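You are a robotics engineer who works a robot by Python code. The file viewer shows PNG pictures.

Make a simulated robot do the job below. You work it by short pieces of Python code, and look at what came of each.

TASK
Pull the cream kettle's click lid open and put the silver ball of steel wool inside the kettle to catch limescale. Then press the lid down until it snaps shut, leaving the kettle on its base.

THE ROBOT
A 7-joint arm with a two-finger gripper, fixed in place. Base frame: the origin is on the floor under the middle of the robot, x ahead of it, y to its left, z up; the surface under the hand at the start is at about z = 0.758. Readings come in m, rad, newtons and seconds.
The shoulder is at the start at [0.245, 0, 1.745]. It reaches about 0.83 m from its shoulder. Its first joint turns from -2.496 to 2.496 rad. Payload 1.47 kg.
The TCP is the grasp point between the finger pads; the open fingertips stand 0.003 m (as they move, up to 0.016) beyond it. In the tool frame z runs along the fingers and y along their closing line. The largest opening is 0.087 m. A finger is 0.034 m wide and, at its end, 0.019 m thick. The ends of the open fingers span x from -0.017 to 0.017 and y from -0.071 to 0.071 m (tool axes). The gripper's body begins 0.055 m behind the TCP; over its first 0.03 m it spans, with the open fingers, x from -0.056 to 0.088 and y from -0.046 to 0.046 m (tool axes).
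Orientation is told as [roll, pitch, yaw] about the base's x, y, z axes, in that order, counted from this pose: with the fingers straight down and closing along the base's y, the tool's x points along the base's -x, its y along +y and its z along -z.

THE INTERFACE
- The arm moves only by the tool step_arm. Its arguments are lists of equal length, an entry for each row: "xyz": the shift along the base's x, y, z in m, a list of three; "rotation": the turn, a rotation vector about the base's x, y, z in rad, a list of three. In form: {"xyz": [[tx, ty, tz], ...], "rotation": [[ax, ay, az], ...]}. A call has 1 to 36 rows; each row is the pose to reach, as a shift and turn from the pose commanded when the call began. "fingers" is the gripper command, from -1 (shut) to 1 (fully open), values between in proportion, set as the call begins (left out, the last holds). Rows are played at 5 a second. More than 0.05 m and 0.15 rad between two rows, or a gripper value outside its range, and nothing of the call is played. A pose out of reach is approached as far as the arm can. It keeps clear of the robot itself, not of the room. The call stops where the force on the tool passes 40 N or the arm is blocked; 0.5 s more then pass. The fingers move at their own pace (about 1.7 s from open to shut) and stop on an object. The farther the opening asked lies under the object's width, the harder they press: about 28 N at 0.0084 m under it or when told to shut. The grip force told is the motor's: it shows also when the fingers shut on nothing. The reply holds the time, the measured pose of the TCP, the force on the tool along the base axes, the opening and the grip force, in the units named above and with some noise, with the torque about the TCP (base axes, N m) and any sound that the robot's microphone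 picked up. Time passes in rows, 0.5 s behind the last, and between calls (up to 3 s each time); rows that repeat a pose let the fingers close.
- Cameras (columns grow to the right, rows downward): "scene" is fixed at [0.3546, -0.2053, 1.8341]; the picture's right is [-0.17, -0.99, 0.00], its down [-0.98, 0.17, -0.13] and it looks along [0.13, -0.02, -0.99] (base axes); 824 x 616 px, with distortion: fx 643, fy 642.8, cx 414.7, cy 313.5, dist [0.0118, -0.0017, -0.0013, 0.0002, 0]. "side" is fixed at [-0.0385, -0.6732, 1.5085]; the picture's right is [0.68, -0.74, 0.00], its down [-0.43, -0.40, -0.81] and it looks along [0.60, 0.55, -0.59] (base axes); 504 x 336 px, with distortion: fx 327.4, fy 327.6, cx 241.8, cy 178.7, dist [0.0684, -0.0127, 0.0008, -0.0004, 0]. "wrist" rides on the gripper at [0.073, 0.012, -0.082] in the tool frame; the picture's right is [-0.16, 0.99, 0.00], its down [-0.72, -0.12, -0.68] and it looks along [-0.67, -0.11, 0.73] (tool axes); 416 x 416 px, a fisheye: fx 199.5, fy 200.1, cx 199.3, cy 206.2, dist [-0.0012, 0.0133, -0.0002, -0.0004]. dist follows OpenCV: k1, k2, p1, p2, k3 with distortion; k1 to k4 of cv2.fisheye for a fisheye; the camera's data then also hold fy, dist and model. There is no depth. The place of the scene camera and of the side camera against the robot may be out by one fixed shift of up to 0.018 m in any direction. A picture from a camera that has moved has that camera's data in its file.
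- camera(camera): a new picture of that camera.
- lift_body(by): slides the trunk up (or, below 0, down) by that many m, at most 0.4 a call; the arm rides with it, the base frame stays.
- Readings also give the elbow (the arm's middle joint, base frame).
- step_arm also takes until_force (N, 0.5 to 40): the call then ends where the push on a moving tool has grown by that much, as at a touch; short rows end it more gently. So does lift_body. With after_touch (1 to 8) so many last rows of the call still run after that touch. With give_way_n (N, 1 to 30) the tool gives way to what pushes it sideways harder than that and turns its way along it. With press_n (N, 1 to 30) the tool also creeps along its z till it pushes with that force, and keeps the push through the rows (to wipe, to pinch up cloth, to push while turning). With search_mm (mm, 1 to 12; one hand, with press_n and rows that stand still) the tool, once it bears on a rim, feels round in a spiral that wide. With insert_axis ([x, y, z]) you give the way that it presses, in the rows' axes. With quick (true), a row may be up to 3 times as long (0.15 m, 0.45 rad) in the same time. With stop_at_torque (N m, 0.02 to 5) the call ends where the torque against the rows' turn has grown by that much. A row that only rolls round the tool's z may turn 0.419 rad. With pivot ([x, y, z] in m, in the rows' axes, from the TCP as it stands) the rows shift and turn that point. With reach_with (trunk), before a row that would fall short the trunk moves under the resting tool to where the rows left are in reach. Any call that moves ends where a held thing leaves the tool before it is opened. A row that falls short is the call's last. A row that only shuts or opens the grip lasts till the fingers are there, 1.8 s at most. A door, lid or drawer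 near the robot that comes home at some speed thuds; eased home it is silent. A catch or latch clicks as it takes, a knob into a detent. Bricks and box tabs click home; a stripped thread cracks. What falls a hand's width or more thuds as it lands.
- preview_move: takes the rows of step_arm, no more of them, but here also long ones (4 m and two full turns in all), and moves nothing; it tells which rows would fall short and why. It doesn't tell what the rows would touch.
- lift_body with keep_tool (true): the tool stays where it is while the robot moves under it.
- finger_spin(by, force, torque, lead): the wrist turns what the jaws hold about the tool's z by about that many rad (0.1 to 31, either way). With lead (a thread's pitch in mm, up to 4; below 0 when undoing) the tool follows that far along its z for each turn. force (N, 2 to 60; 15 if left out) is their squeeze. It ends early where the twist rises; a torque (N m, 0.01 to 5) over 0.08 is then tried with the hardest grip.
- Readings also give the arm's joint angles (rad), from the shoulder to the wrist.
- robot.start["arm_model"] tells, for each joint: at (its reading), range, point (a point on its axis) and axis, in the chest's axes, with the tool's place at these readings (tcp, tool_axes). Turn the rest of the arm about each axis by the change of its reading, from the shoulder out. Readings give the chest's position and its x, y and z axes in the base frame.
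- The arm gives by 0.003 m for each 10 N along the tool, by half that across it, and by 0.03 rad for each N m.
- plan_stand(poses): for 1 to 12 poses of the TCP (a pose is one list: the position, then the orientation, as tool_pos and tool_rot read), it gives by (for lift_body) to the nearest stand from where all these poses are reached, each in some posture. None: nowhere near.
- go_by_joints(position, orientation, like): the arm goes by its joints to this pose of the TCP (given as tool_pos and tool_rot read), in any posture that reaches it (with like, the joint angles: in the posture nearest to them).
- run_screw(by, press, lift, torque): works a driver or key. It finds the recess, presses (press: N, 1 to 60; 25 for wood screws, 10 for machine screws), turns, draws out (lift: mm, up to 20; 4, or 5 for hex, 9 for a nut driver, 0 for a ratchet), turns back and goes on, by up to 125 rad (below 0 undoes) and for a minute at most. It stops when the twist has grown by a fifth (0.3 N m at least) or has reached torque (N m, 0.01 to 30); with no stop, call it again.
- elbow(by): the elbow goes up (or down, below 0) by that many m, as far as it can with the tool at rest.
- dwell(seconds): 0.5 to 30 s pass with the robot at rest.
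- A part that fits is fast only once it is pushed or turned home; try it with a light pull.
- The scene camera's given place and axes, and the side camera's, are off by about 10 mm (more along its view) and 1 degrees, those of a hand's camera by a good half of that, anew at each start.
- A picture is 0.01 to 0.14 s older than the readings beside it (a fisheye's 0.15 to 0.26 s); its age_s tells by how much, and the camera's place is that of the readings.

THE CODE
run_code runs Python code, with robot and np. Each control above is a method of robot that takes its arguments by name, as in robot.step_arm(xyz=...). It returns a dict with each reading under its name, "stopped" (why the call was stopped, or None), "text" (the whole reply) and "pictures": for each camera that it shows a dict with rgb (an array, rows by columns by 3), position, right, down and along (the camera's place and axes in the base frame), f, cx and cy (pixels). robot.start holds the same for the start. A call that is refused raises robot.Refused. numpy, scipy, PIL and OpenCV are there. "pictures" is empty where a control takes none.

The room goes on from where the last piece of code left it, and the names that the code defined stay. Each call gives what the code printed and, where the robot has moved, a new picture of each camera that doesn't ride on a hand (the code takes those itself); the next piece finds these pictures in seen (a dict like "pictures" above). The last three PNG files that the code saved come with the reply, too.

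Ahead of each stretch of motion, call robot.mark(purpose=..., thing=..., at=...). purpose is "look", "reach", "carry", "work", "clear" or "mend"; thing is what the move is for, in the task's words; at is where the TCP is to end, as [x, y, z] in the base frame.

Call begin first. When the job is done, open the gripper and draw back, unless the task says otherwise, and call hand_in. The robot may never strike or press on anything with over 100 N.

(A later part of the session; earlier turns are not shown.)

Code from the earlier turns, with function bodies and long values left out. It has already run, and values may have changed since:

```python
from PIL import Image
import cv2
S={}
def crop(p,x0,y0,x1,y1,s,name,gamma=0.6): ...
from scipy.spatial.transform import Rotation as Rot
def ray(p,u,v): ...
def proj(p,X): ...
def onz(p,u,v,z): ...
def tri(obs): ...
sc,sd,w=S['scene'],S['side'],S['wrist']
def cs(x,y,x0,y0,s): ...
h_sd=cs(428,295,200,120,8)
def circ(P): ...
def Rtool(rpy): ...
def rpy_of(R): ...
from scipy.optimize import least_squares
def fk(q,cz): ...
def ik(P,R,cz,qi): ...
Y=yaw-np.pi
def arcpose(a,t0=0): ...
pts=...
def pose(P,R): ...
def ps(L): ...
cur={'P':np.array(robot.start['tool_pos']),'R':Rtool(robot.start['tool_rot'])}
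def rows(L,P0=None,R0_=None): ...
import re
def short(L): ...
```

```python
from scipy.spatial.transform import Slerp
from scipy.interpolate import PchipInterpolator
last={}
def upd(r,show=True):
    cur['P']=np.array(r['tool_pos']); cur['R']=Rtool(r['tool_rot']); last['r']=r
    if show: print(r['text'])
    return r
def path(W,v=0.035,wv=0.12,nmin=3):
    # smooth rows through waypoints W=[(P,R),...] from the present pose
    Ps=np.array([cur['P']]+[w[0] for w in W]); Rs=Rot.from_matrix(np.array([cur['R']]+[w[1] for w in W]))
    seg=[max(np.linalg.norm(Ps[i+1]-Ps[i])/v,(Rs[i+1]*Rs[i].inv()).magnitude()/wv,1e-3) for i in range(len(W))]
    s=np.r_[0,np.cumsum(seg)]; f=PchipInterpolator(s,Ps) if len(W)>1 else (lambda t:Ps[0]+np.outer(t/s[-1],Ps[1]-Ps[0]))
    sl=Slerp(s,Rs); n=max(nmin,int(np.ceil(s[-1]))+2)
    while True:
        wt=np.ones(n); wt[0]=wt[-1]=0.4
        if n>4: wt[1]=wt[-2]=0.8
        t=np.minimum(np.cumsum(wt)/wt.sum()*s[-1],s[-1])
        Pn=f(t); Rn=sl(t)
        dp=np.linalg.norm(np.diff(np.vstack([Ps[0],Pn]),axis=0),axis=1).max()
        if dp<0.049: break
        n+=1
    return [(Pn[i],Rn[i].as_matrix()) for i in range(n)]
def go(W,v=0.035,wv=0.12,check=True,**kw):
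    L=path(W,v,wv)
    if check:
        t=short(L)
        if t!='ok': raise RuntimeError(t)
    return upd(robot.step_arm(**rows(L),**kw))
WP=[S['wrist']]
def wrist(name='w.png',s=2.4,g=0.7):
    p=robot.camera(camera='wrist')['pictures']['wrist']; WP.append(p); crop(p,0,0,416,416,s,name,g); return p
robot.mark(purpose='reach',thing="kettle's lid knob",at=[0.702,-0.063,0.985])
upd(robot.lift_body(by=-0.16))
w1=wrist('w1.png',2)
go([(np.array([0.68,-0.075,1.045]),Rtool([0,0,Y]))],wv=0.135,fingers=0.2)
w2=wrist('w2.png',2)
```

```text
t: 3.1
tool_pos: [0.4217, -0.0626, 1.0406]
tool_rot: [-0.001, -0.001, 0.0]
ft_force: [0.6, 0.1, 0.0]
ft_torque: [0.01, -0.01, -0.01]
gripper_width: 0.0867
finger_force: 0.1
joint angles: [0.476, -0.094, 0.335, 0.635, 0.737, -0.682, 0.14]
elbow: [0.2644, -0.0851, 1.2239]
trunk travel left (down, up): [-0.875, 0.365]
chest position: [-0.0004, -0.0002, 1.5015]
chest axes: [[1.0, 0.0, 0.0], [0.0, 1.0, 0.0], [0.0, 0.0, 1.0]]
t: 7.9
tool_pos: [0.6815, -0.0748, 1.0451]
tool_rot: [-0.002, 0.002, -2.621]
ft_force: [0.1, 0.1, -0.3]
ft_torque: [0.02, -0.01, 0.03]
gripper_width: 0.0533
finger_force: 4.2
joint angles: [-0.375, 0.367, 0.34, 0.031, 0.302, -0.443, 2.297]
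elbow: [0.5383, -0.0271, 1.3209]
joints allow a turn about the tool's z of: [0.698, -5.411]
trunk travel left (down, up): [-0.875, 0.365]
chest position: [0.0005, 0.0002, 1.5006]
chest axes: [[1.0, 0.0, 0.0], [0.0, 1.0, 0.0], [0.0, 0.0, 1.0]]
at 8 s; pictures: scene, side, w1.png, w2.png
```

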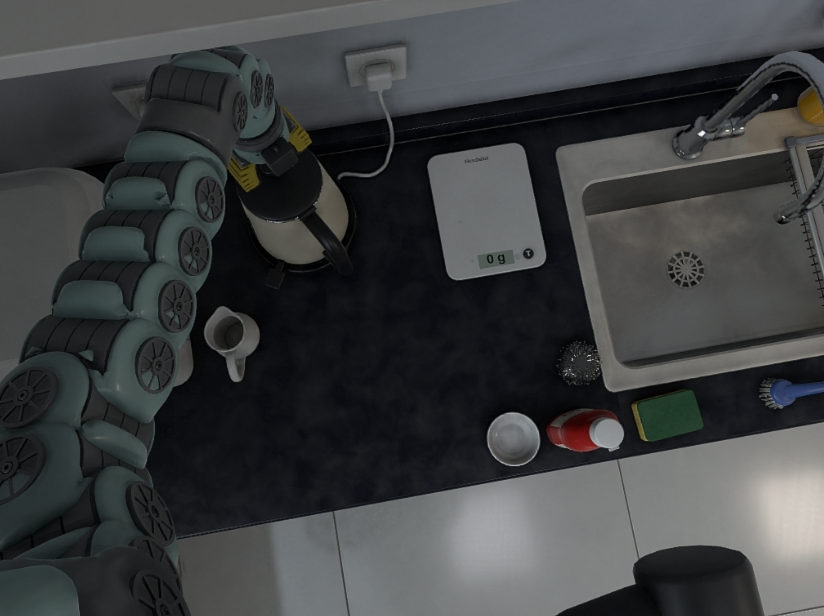

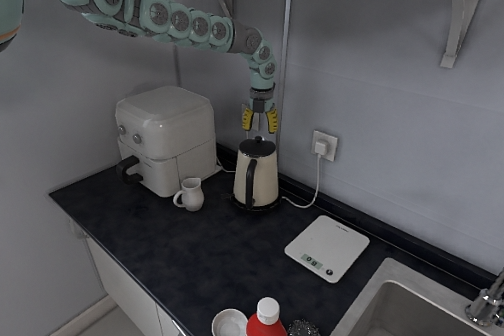

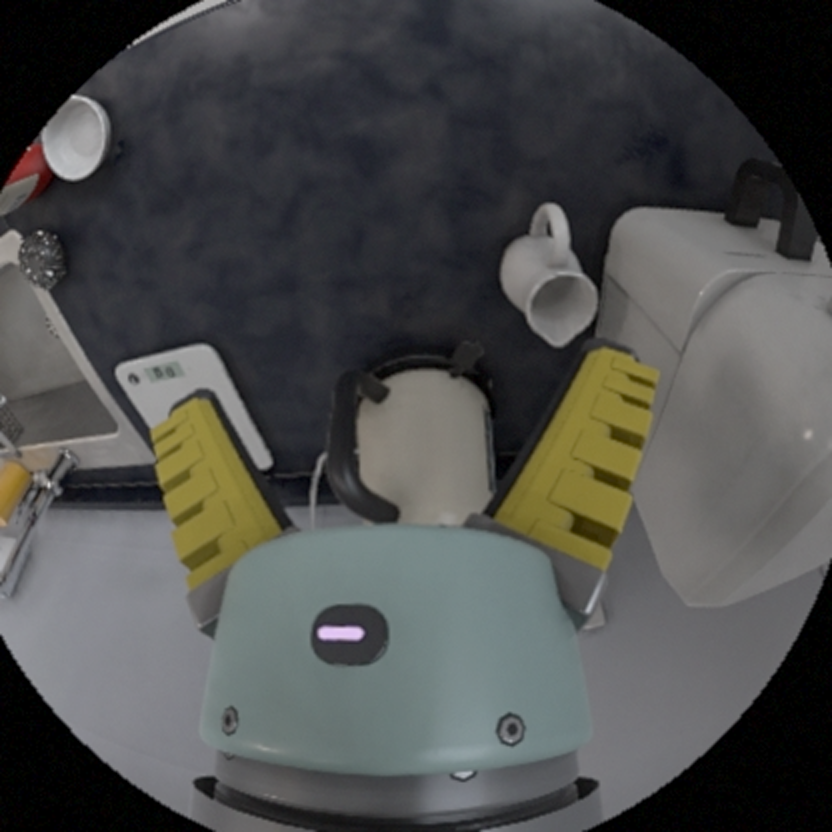

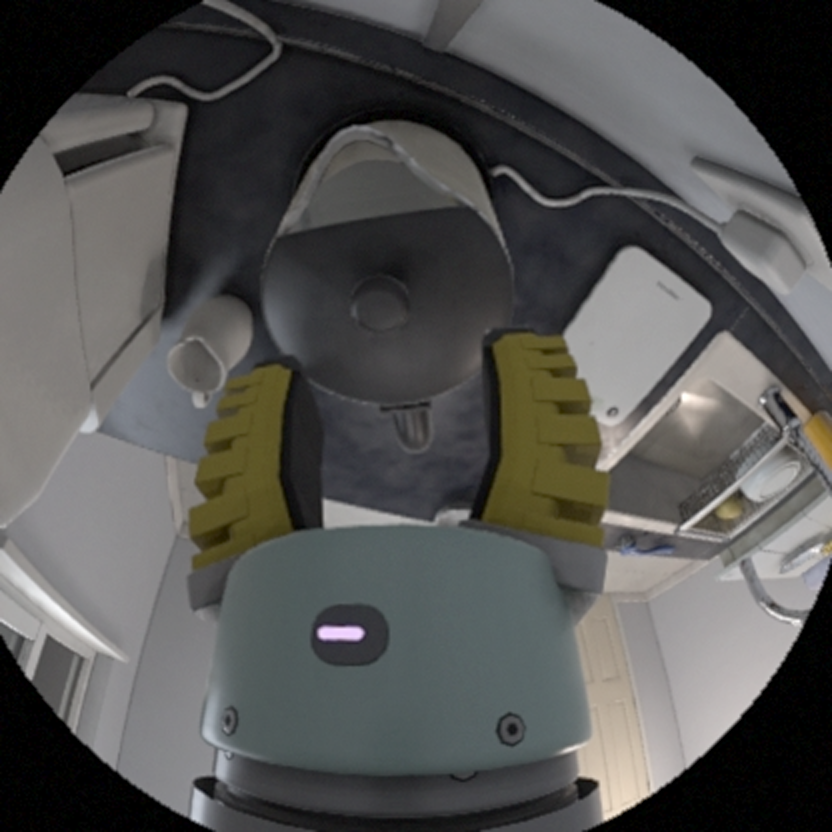

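```python
sc2=seen['scene']; sd2=seen['side']
upd(robot.lift_body(by=-0.13,keep_tool=True))
w3=wrist('w3.png',2)
crop(w3,120,50,270,240,6,'a.png',0.55)
sd3=robot.camera(camera='side')['pictures']['side']
crop(sd3,215,80,305,190,9,'b.png')
```

```text
t: 10.4
tool_pos: [0.6816, -0.0741, 1.0465]
tool_rot: [-0.002, 0.002, -2.619]
ft_force: [0.9, 0.9, -0.8]
ft_torque: [0.01, -0.02, 0.02]
gripper_width: 0.0533
finger_force: 3.5
joint angles: [-0.721, 0.394, 0.604, 0.099, 0.377, -0.6, 2.251]
elbow: [0.5275, -0.0157, 1.261]
trunk travel left (down, up): [-0.745, 0.495]
chest position: [0.0002, -0.0008, 1.3689]
chest axes: [[1.0, 0.0, 0.0002], [0.0, 1.0, 0.0], [-0.0002, 0.0, 1.0]]
at 10 s; pictures: scene, side, w3.png, a.png, b.png
```

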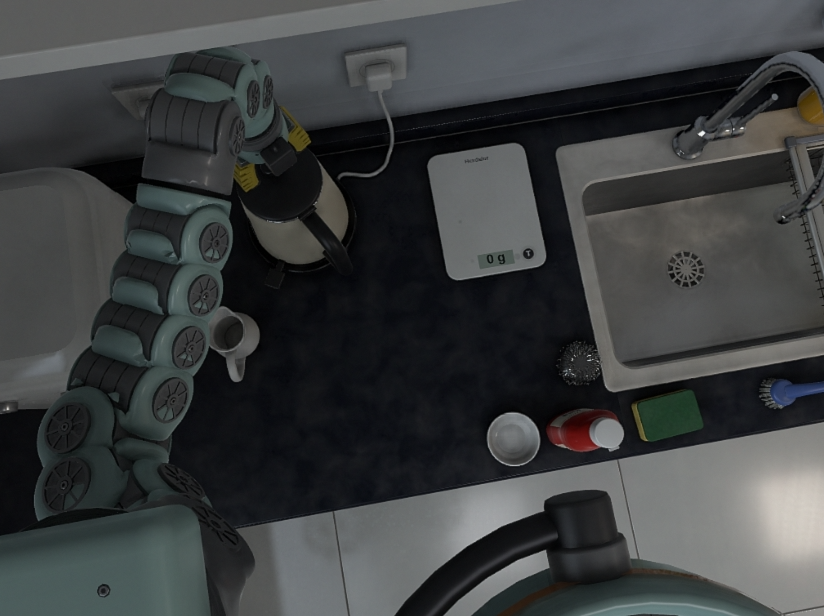

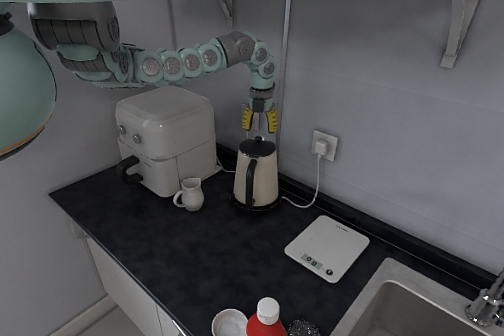

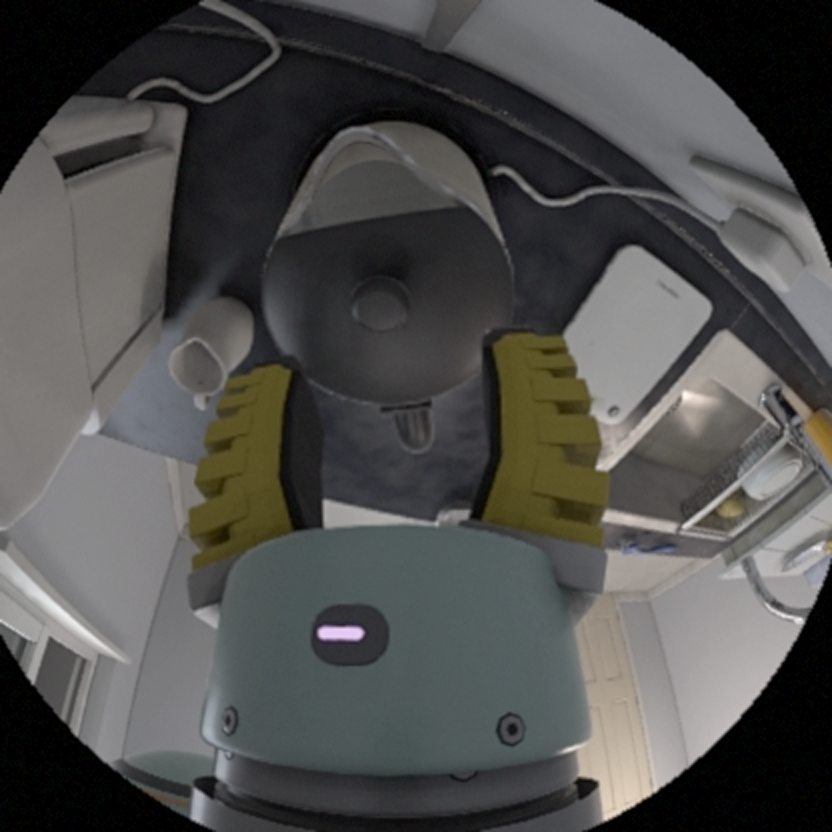

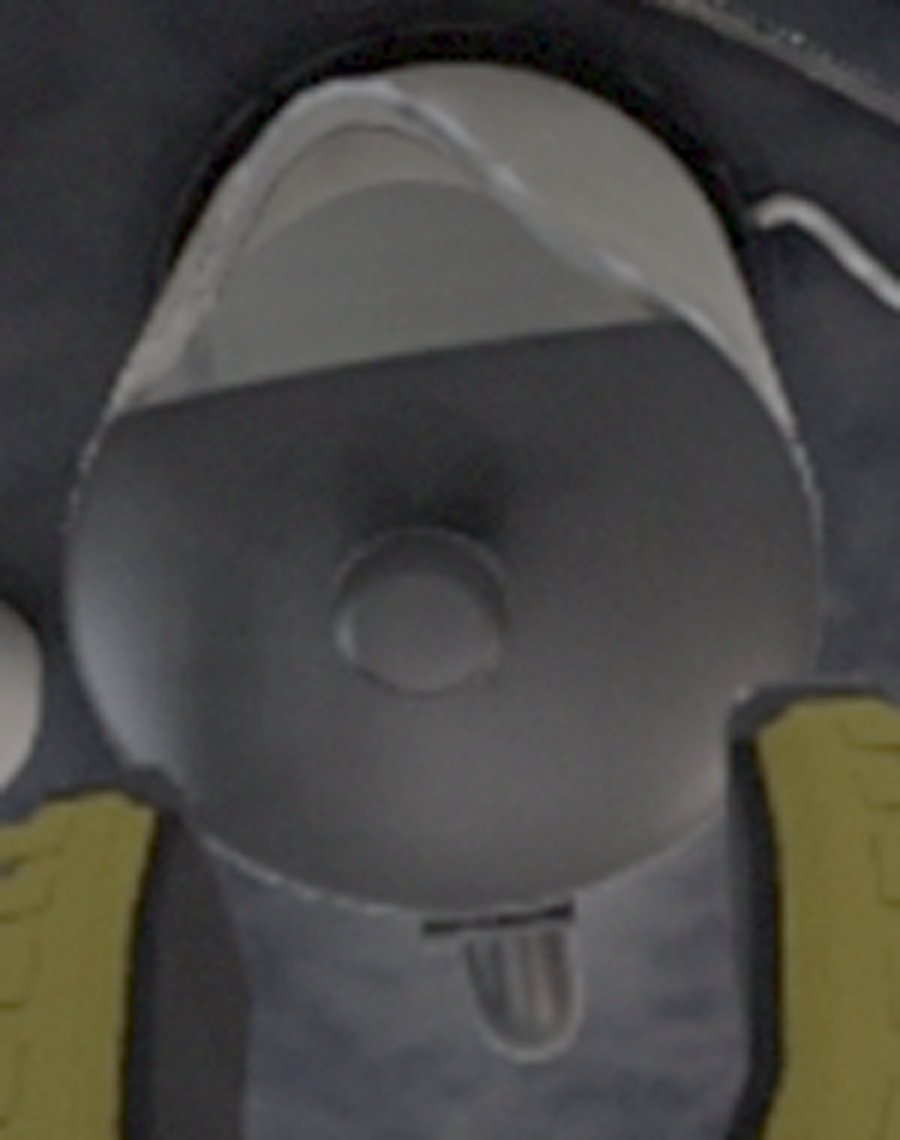

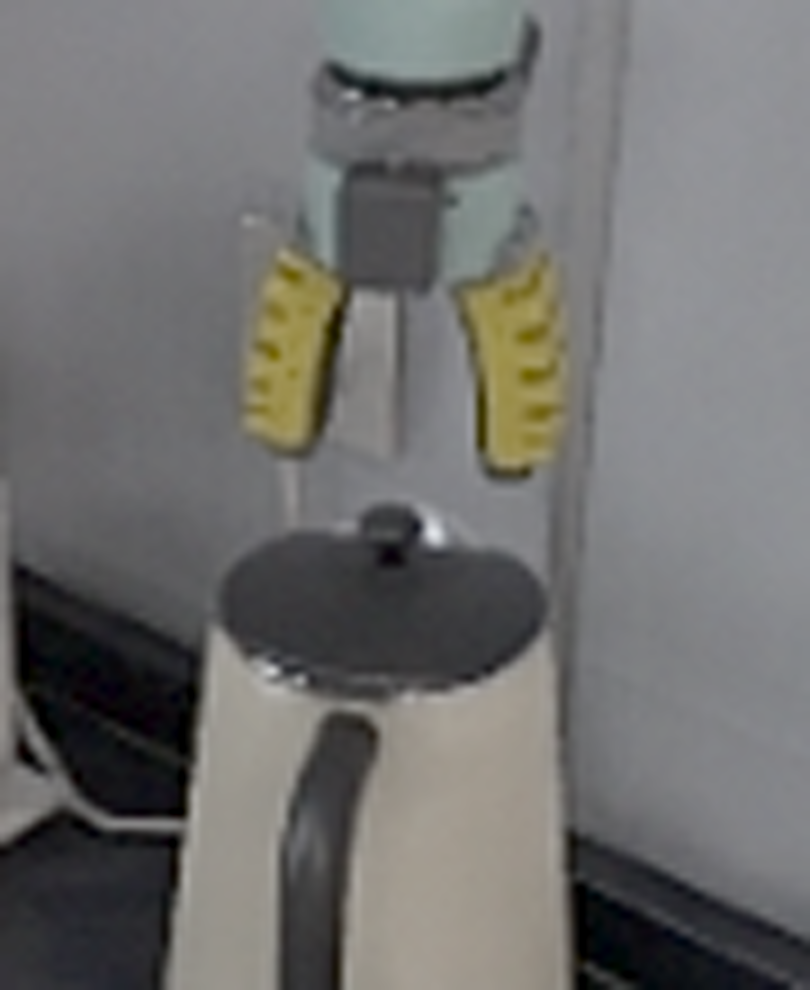

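```python
sc3=seen['scene']
def mosaic(items,name,half=14,s=10,cols=4,g=0.6):
    T=[]
    for p,u,v in items:
        u0,v0=int(round(u))-half,int(round(v))-half
        a=np.pad(p['rgb'],((40,40),(40,40),(0,0)))[v0+40:v0+40+2*half+1,u0+40:u0+40+2*half+1].astype(np.float32)/255
        a=cv2.resize((a**g*255).astype(np.uint8),None,fx=s,fy=s,interpolation=cv2.INTER_CUBIC)
        c=(int((u-u0+.5)*s),int((v-v0+.5)*s)); cv2.drawMarker(a,c,(255,0,0),cv2.MARKER_CROSS,14,1); T.append(a)
    while len(T)%cols: T.append(np.zeros_like(T[0]))
    Image.fromarray(np.vstack([np.hstack(T[i:i+cols]) for i in range(0,len(T),cols)])).save(name)
C={'sc':sc,'sd':sd,'w0':w,'w1':w1,'w3':w3}
h2=lambda x,y: cs(x,y,0,0,2)
c3=lambda x,y: cs(x,y,120,50,6)
c1=lambda x,y: cs(x,y,200,110,5)
OB={'knob':{'sc':c1(346,277),'sd':cs(467,141,200,120,8),'w3':c3(420,632),'w0':cs(480,822,155,125,8)},
'hinge':{'sc':c1(537,515),'sd':h_sd,'w3':c3(498,920),'w0':cs(312,620,155,125,8)},
'chL':{'sc':c1(187,320),'w3':c3(105,420)},
'chR':{'sc':c1(408,148),'w3':c3(690,320)},
'btn':{'sc':(528,253.5),'sd':cs(836,73,190,260,6),'w0':h2(181,316),'w1':h2(133,378),'w3':h2(613,411)},
'logo':{'sc':(476,159.5),'sd':(342,228),'w3':h2(667,290),'w0':h2(249,394)},
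'drain':{'sc':(685,269),'w0':h2(97,288)},
'wool':{'sc':(579,363),'w0':h2(112,215),'w1':h2(42,259)},
'bowl':{'sc':(513.5,439),'w0':h2(156,119),'w1':h2(76,138)},
'jug':{'sc':(225,331),'w0':h2(515,240),'w1':h2(563,308),'w3':h2(197,367),'sd':(191,183)},
'sw':{'sc':c1(375,843),'w0':cs(565,148,155,125,8),'w1':h2(468,353)},
'sockTL':{'sc':(345,53),'sd':(313,130)},
}
def cam(k): return sc3 if k=='sc' else C[k]
it=[(sc3 if (k=='sc' and n=='jug') else C[k],*uv) for n,o in OB.items() for k,uv in o.items()]
mosaic(it,'m.png',half=12,s=7,cols=7)
o1,d1=ray(sc,693,558);o2,d2=ray(sc,577,500)
A=np.c_[d1,-d2]; t=np.linalg.lstsq(A,np.array([0,0,0.132]),rcond=None)[0]; print('head mount top',o2+d2*t[1])
for uv in [(57,85),(50,125),(0,160),(25,33)]: print(ray(seen['side'],*uv)[1])
```

```text
head mount top [ 0.291 -0.277  1.502]
[ 0.293  0.906 -0.306]
[ 0.239  0.889 -0.392]
[ 0.111  0.891 -0.439]
[ 0.277  0.942 -0.188]
at 10 s; pictures: m.png
```

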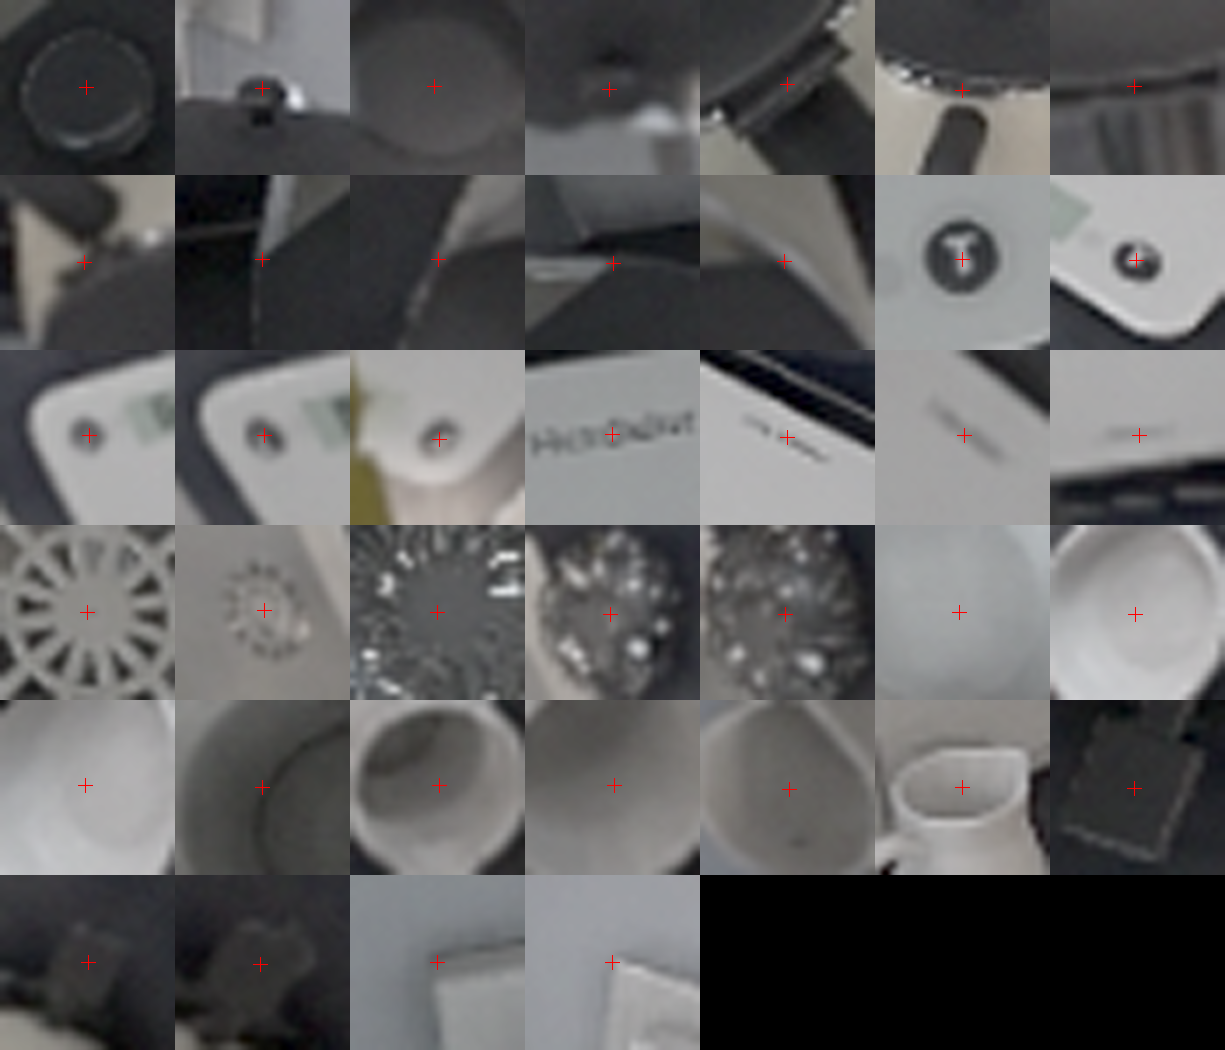

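```python
def adj(p,x):
    # x: shift (3) and turn (3) in the camera's own axes
    R=np.stack([p['right'],p['down'],p['along']],1); q=dict(p)
    q['position']=p['position']+R@x[:3]; R2=R@Rot.from_rotvec(x[3:6]).as_matrix()
    q['right'],q['down'],q['along']=R2.T; return q
CAL={'sc':np.zeros(6),'sd':np.zeros(6),'w':np.zeros(6)}
def bundle(OB,sig={}):
    names=list(OB); X0=[tri([(C[k],*uv) for k,uv in OB[n].items()])[0] for n in names]
    def f(x):
        cal={'sc':x[:6],'sd':x[6:12],'w':x[12:18]}; cams={k:adj(C[k],cal['w' if k[0]=='w' else k[:2]]) for k in C}
        r=[x[:3]/0.012,x[3:6]/0.015,x[6:9]/0.012,x[9:12]/0.015,x[12:15]/0.004,x[15:18]/0.008]
        for i,n in enumerate(names):
            for k,uv in OB[n].items(): r.append((proj(cams[k],x[18+3*i:21+3*i])[0]-uv)/sig.get(n,0.7))
        return np.concatenate(r)
    s=least_squares(f,np.r_[np.zeros(18),np.ravel(X0)],loss='soft_l1',f_scale=2,x_scale=0.01)
    x=s.x; CAL.update(sc=x[:6],sd=x[6:12],w=x[12:18]); cov=np.linalg.inv(s.jac.T@s.jac); sdv=np.sqrt(np.diag(cov))
    out={}
    for i,n in enumerate(names):
        out[n]=x[18+3*i:21+3*i]
        print(n,out[n].round(4),'sd',sdv[18+3*i:21+3*i].round(4),{k:(proj(adj(C[k],CAL['w' if k[0]=='w' else k[:2]]),out[n])[0]-uv).round(1).tolist() for k,uv in OB[n].items()})
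    print(CAL); return out
np.set_printoptions(precision=4,suppress=True,linewidth=200)
SIG={'wool':1.5,'bowl':1.5,'jug':2,'sw':1.2,'hinge':1.0,'chL':1,'chR':1}
X=bundle(OB,SIG)
print(ray(w3,80,385))
crop(sc3,0,440,824,616,1.5,'a.png'); crop(seen['side'],0,0,200,180,4,'b.png')
```

```text
knob [ 0.6869 -0.0663  0.9938] sd [0.0017 0.0012 0.0052] {'sc': [0.2, 0.5], 'sd': [-0.3, 0.4], 'w3': [0.1, -0.1], 'w0': [0.4, 1.7]}
hinge [ 0.6231 -0.1031  0.967 ] sd [0.0014 0.0011 0.0052] {'sc': [-0.3, 0.1], 'sd': [0.1, 0.2], 'w3': [0.4, 0.2], 'w0': [0.5, -0.2]}
chL [ 0.6925 -0.0168  0.9703] sd [0.0019 0.0018 0.0058] {'sc': [-0.7, 0.1], 'w3': [0.4, 0.1]}
chR [ 0.7325 -0.0859  0.9694] sd [0.0021 0.0016 0.0061] {'sc': [1.0, -0.9], 'w3': [-0.8, 0.1]}
btn [ 0.5553 -0.435   0.7675] sd [0.0024 0.0036 0.0064] {'sc': [0.1, -0.3], 'sd': [-0.2, -0.2], 'w0': [-0.2, -0.4], 'w1': [-0.0, -0.1], 'w3': [-0.0, -0.1]}
logo [ 0.7302 -0.3788  0.7686] sd [0.0028 0.0033 0.0069] {'sc': [0.1, -0.0], 'sd': [-0.4, -0.2], 'w3': [0.2, -0.2], 'w0': [-0.3, -0.4]}
drain [ 0.5096 -0.7816  0.5652] sd [0.0051 0.0108 0.015 ] {'sc': [0.1, 0.2], 'w0': [0.3, 0.5]}
wool [ 0.3612 -0.4825  0.7639] sd [0.0037 0.0059 0.009 ] {'sc': [-0.0, -0.2], 'w0': [-0.1, -0.1], 'w1': [-0.1, -0.2]}
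bowl [ 0.2604 -0.3524  0.7693] sd [0.004  0.005  0.0094] {'sc': [-0.1, -0.8], 'w0': [-0.5, -0.2], 'w1': [-0.1, -0.9]}
jug [0.5009 0.0602 0.8502] sd [0.0025 0.0027 0.0067] {'sc': [-0.8, -1.2], 'w0': [-0.3, -0.1], 'w1': [-0.7, -0.9], 'w3': [-1.0, 0.8], 'sd': [0.7, 0.9]}
sw [ 0.5807 -0.0143  0.7886] sd [0.0041 0.0021 0.0098] {'sc': [-0.5, -0.1], 'w0': [-0.1, -0.4], 'w1': [-0.6, 0.1]}
sockTL [ 0.8157 -0.1911  1.0138] sd [0.0039 0.0023 0.0066] {'sc': [-0.2, 0.3], 'sd': [0.9, -0.2]}
{'sc': array([-0.0052,  0.0075,  0.0127,  0.0016,  0.007 , -0.0005]), 'sd': array([-0.0037,  0.0006,  0.0179,  0.0056, -0.0036,  0.0098]), 'w': array([ 0.0019, -0.0015, -0.0055,  0.0014,  0.0029, -0.0028])}
(array([ 0.751 , -0.0475,  1.1268]), array([-0.9809,  0.1451,  0.1297]))
at 10 s; pictures: a.png, b.png
```

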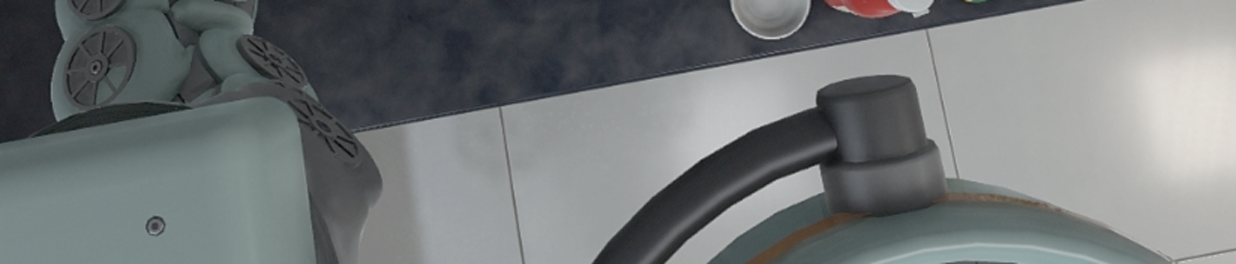

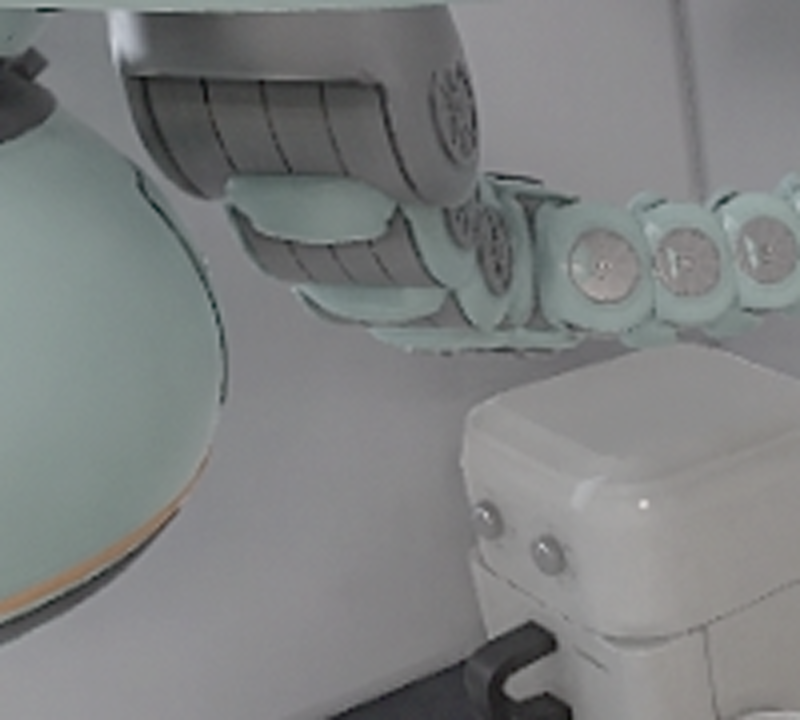

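```python
def overlay(p,pts,box,s,name,g=0.6,lines=()):
    x0,y0,x1,y1=box
    a=p['rgb'][y0:y1,x0:x1].astype(np.float32)/255
    a=cv2.resize((a**g*255).astype(np.uint8),None,fx=s,fy=s,interpolation=cv2.INTER_CUBIC)
    f=lambda X:[(int((u-x0+.5)*s),int((v-y0+.5)*s)) for u,v in proj(p,np.array(X))]
    if len(pts):
        for c in f(pts): cv2.drawMarker(a,c,(255,0,0),cv2.MARKER_CROSS,10,1)
    for l in lines: cv2.polylines(a,[np.array(f(l),np.int32)],False,(0,255,0),1)
    if name: Image.fromarray(a).save(name)
    return a
def tips(P,R,wd,z):
    return [[P+R@np.array([x,sg*y,z]) for x,y in [(0.017,wd/2),(0.017,wd/2+0.019),(-0.017,wd/2+0.019),(-0.017,wd/2),(0.017,wd/2)]] for sg in (1,-1)]
P3,R3=cur['P'].copy(),cur['R'].copy()
Ps,Rs=np.array(robot.start['tool_pos']),Rtool(robot.start['tool_rot'])
a=overlay(adj(w3,CAL['w']),[P3],(90,130,320,280),4,None,lines=tips(P3,R3,0.0533,0.012))
b=overlay(adj(w,CAL['w']),[Ps],(65,140,345,290),920/280,None,lines=tips(Ps,Rs,0.0867,0.003))
Image.fromarray(np.vstack([a,b[:,:920]])).save('a.png')
a=overlay(adj(sd3,CAL['sd']),[P3],(230,95,290,155),10,None,lines=tips(P3,R3,0.0533,0.012))
b=overlay(adj(sd,CAL['sd']),[Ps],(155,60,215,120),10,None,lines=tips(Ps,Rs,0.0867,0.003))
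Image.fromarray(np.hstack([a,b])).save('b.png')
a=overlay(adj(sc3,CAL['sc']),[P3],(220,100,320,200),6,None,lines=tips(P3,R3,0.0533,0.012))
b=overlay(adj(sc,CAL['sc']),[Ps],(260,285,360,385),6,None,lines=tips(Ps,Rs,0.0867,0.003))
Image.fromarray(np.hstack([a,b])).save('c.png')
```

```text
at 10 s; pictures: a.png, b.png, c.png
```

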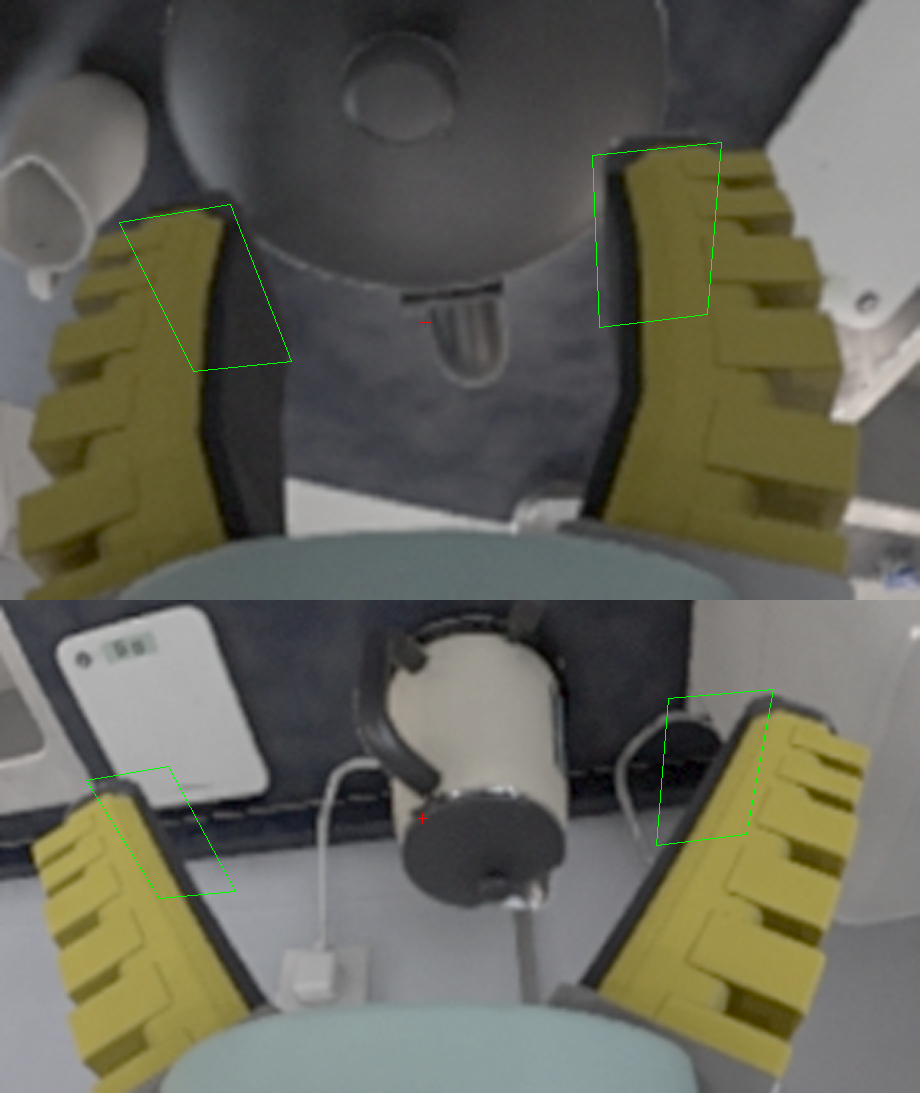

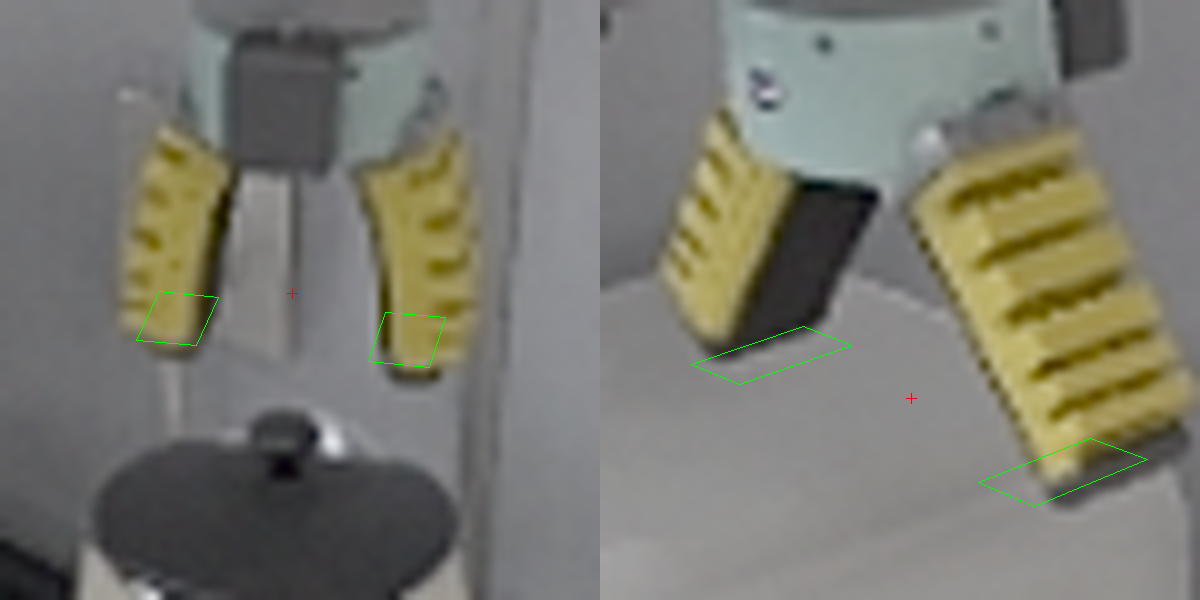

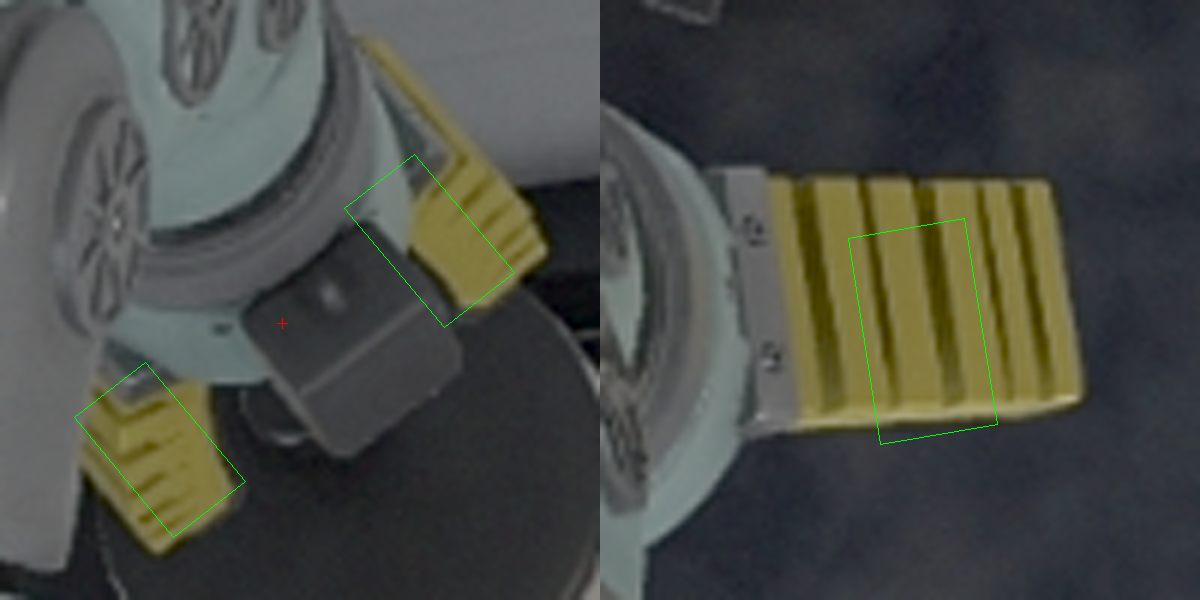

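```python
robot.mark(purpose='reach',thing="kettle's lid knob",at=[0.687,-0.066,0.999])
go([(np.array([0.6868,-0.0664,1.02]),Rtool([0,0,Y])),(np.array([0.6868,-0.0664,1.0]),Rtool([0,0,Y]))],v=0.012,until_force=4)
w4=wrist('w4.png',2); P4,R4=cur['P'].copy(),cur['R'].copy()
overlay(adj(w4,CAL['w']),[X['knob'],X['hinge'],X['chL'],X['chR']],(100,70,310,280),5,'a.png',0.55,lines=tips(P4,R4,0.0533,0.015))
sd4=robot.camera(camera='side')['pictures']['side']
crop(sd4,225,100,295,180,12,'b.png')
```

```text
t: 12.8
tool_pos: [0.686, -0.0677, 0.9987]
tool_rot: [0.005, 0.0, -2.619]
ft_force: [-0.5, 0.6, 0.0]
ft_torque: [-0.04, 0.03, 0.02]
gripper_width: 0.0533
finger_force: 3.4
joint angles: [-0.651, 0.389, 0.527, 0.065, 0.344, -0.538, 2.271]
elbow: [0.5348, -0.0127, 1.2378]
joints allow a turn about the tool's z of: [0.698, -5.411]
trunk travel left (down, up): [-0.745, 0.495]
chest position: [0.0001, -0.0008, 1.3689]
chest axes: [[1.0, 0.0, -0.0001], [0.0, 1.0, 0.0], [0.0001, 0.0, 1.0]]
at 13 s; pictures: scene, side, w4.png, a.png, b.png
```

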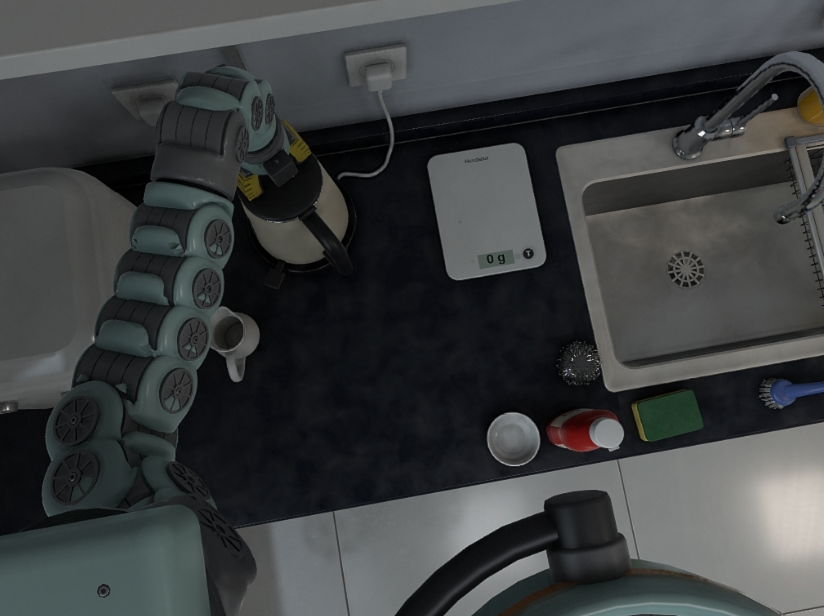

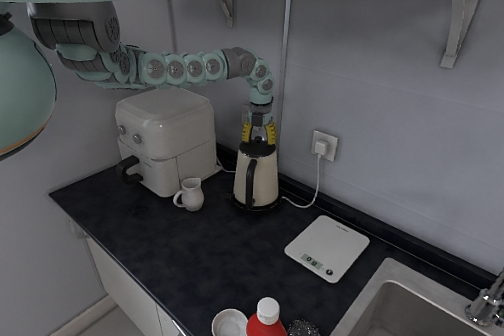

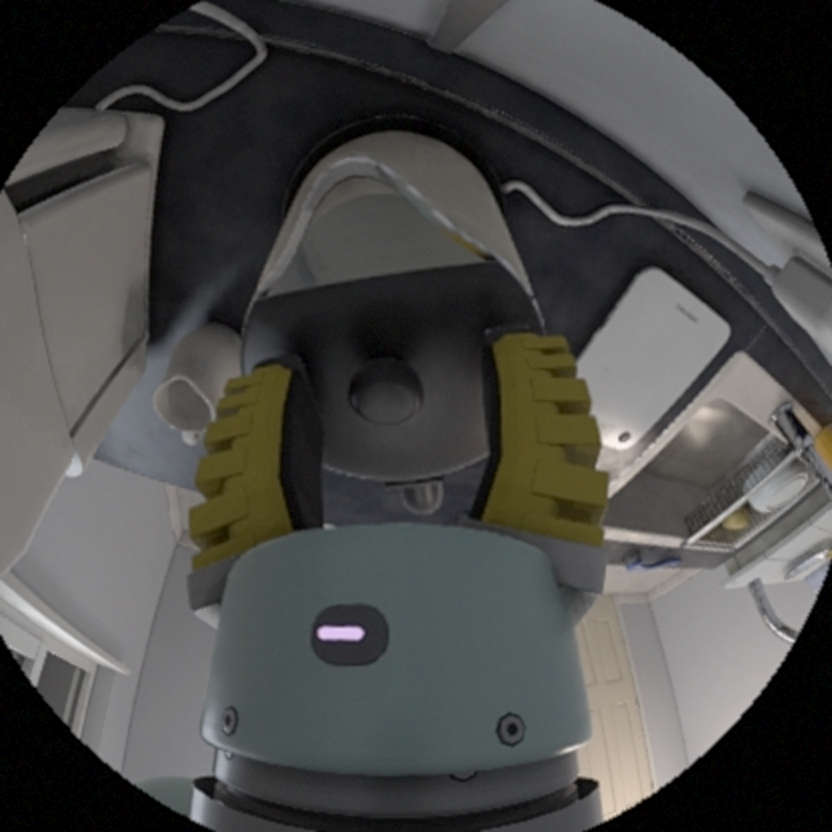

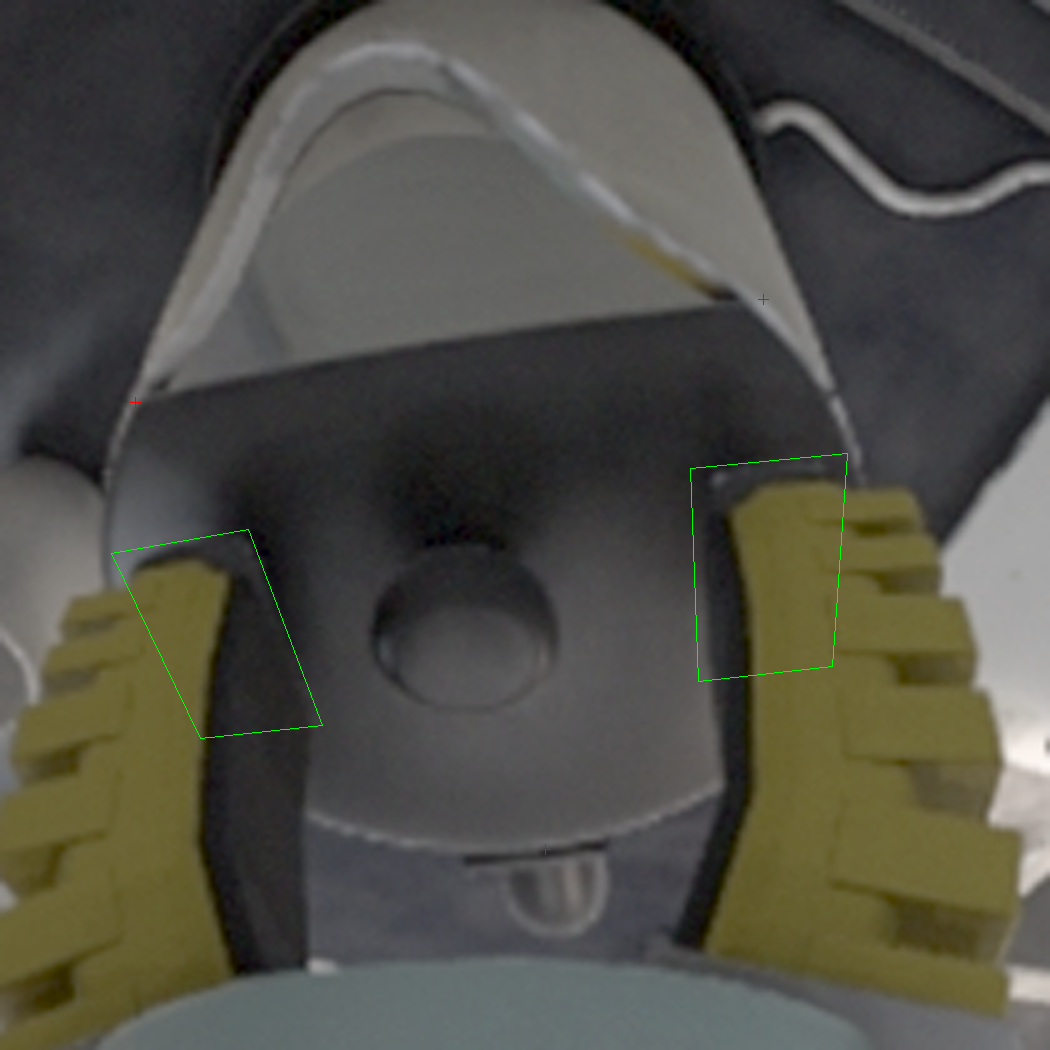

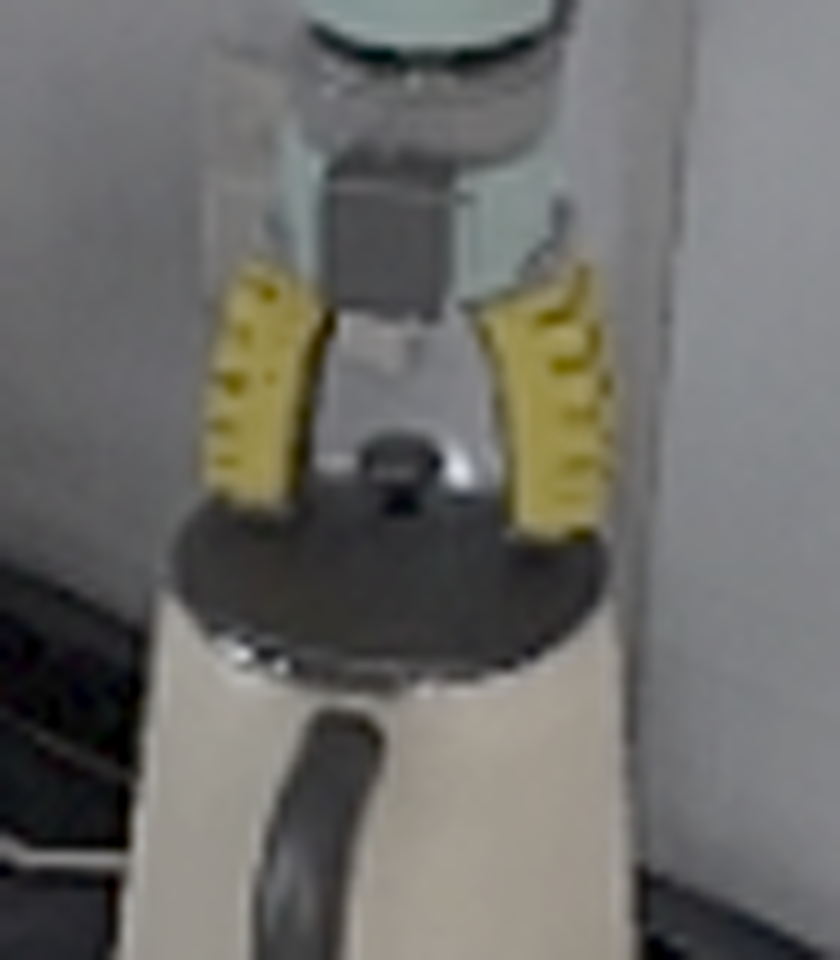

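```python
C['w4']=w4
c4=lambda x,y: cs(x,y,100,70,5)
OB['knob']['w4']=c4(466,656); OB['hinge']['w4']=c4(537,853); OB['chL']['w4']=c4(140,398); OB['chR']['w4']=c4(748,303)
OB['btn']['w4']=h2(624,437); OB['logo']['w4']=h2(687,313); OB['jug']['w4']=h2(185,403)
OB['hL']={'w3':c3(423,929),'w4':c4(465,861),'sc':c1(500,546)}
OB['hR']={'w3':c3(573,912),'w4':c4(607,845),'sc':c1(574,487)}
X=bundle(OB,SIG)
W4=adj(w4,CAL['w']); W3=adj(w3,CAL['w']); SC=adj(sc,CAL['sc'])
for zz in (0.96,0.965,0.97):
    pts3=[(105,420),(72,520),(70,620),(100,720),(230,860),(330,897),(450,912),(600,885),(700,835),(815,640),(818,520),(790,420),(700,325)]
    P=np.array([onz(W3,*c3(*p),zz) for p in pts3]); print(zz,'w3',circ(P))
    P=np.array([onz(W4,*c4(*p),zz) for p in [(140,398),(108,470),(103,560),(320,820),(420,845),(520,850),(620,832),(715,792),(855,460),(820,385),(748,303)]]); print(zz,'w4',circ(P))
    P=np.array([onz(SC,*c1(*p),zz) for p in pts]); print(zz,'sc',circ(P))
for zz in (0.98,0.985,0.99,0.995):
    print(zz,'knob w3',np.linalg.norm(onz(W3,*c3(335,615),zz)-onz(W3,*c3(505,600),zz)),'w4',np.linalg.norm(onz(W4,*c4(372,640),zz)-onz(W4,*c4(558,625),zz)),'sc',np.linalg.norm(onz(SC,*c1(300,283),zz)-onz(SC,*c1(396,283),zz)))
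print(np.degrees(np.arctan2(*(X['chL']-X['chR'])[[1,0]]))-90,np.degrees(np.arctan2(*(X['knob']-X['hinge'])[[1,0]])))
crop(w4,160,165,230,225,14,'a.png',0.45); crop(w3,155,120,225,180,14,'b.png',0.45)
```

```text
knob [ 0.687  -0.0658  0.9939] sd [0.0016 0.0012 0.0046] {'sc': [0.2, 0.4], 'sd': [-0.3, 0.4], 'w3': [-1.0, 0.2], 'w0': [0.2, 1.7], 'w4': [0.7, -0.2]}
hinge [ 0.6233 -0.1027  0.9675] sd [0.0013 0.001  0.0047] {'sc': [-0.2, 0.0], 'sd': [0.2, 0.2], 'w3': [-0.4, 0.5], 'w0': [0.4, -0.1], 'w4': [0.5, -0.3]}
chL [ 0.6926 -0.0169  0.969 ] sd [0.0018 0.0015 0.0049] {'sc': [-0.1, 0.2], 'w3': [0.8, -0.2], 'w4': [-0.5, 0.2]}
chR [ 0.7323 -0.0851  0.969 ] sd [0.0018 0.0016 0.005 ] {'sc': [1.0, -0.7], 'w3': [-2.3, 0.5], 'w4': [0.7, -0.3]}
btn [ 0.5555 -0.4335  0.7696] sd [0.0024 0.0027 0.0056] {'sc': [0.2, -0.2], 'sd': [-0.2, -0.3], 'w0': [-0.0, -0.5], 'w1': [0.0, -0.1], 'w3': [-0.3, 0.5], 'w4': [0.5, -0.5]}
logo [ 0.7301 -0.3773  0.7694] sd [0.0025 0.0026 0.0057] {'sc': [0.0, -0.0], 'sd': [-0.4, -0.1], 'w3': [-0.1, 0.1], 'w0': [-0.1, -0.7], 'w4': [0.6, -0.3]}
drain [ 0.5098 -0.7771  0.5723] sd [0.0051 0.0093 0.0136] {'sc': [0.1, 0.2], 'w0': [0.3, 0.3]}
wool [ 0.3623 -0.4809  0.7668] sd [0.0034 0.0053 0.0086] {'sc': [-0.0, -0.1], 'w0': [0.0, -0.2], 'w1': [-0.1, -0.0]}
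bowl [ 0.2617 -0.3515  0.772 ] sd [0.0034 0.0046 0.0089] {'sc': [-0.0, -0.7], 'w0': [-0.3, -0.2], 'w1': [-0.1, -0.7]}
jug [0.501  0.0599 0.8491] sd [0.0022 0.0022 0.0057] {'sc': [-0.4, -1.0], 'w0': [-0.5, -0.0], 'w1': [-1.3, -0.8], 'w3': [-0.7, 0.2], 'sd': [0.7, 1.4], 'w4': [-1.7, 0.5]}
sw [ 0.581  -0.014   0.7879] sd [0.004  0.002  0.0095] {'sc': [-0.5, -0.1], 'w0': [0.0, -0.4], 'w1': [-0.7, 0.1]}
sockTL [ 0.8153 -0.19    1.0139] sd [0.0036 0.0022 0.0063] {'sc': [-0.2, 0.3], 'sd': [0.9, -0.2]}
hL [ 0.6162 -0.0909  0.9675] sd [0.0014 0.001  0.0047] {'w3': [-0.2, 0.5], 'w4': [0.7, -0.4], 'sc': [-0.6, 0.2]}
hR [ 0.6297 -0.1143  0.9672] sd [0.0014 0.001  0.0047] {'w3': [-0.8, 0.4], 'w4': [0.4, -0.3], 'sc': [0.2, -0.2]}
{'sc': array([-0.0071,  0.0055,  0.0151,  0.0002,  0.0081, -0.0018]), 'sd': array([-0.0034, -0.0004,  0.0218,  0.0053, -0.004 ,  0.0091]), 'w': array([ 0.0024, -0.002 , -0.006 , -0.    ,  0.0032, -0.0062])}
0.96 w3 (array([ 0.6729, -0.0738]), np.float64(0.06137540704032348))
0.96 w4 (array([ 0.6686, -0.0745]), np.float64(0.061997367521883937))
Traceback (most recent call last):
  File "code15", line 14, in <module>
    P=np.array([onz(SC,*c1(*p),zz) for p in pts]); print(zz,'sc',circ(P))
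                        ~~^^^^
TypeError: <lambda>() takes 2 positional arguments but 3 were given
at 13 s; pictures: none, as the robot has not moved
```

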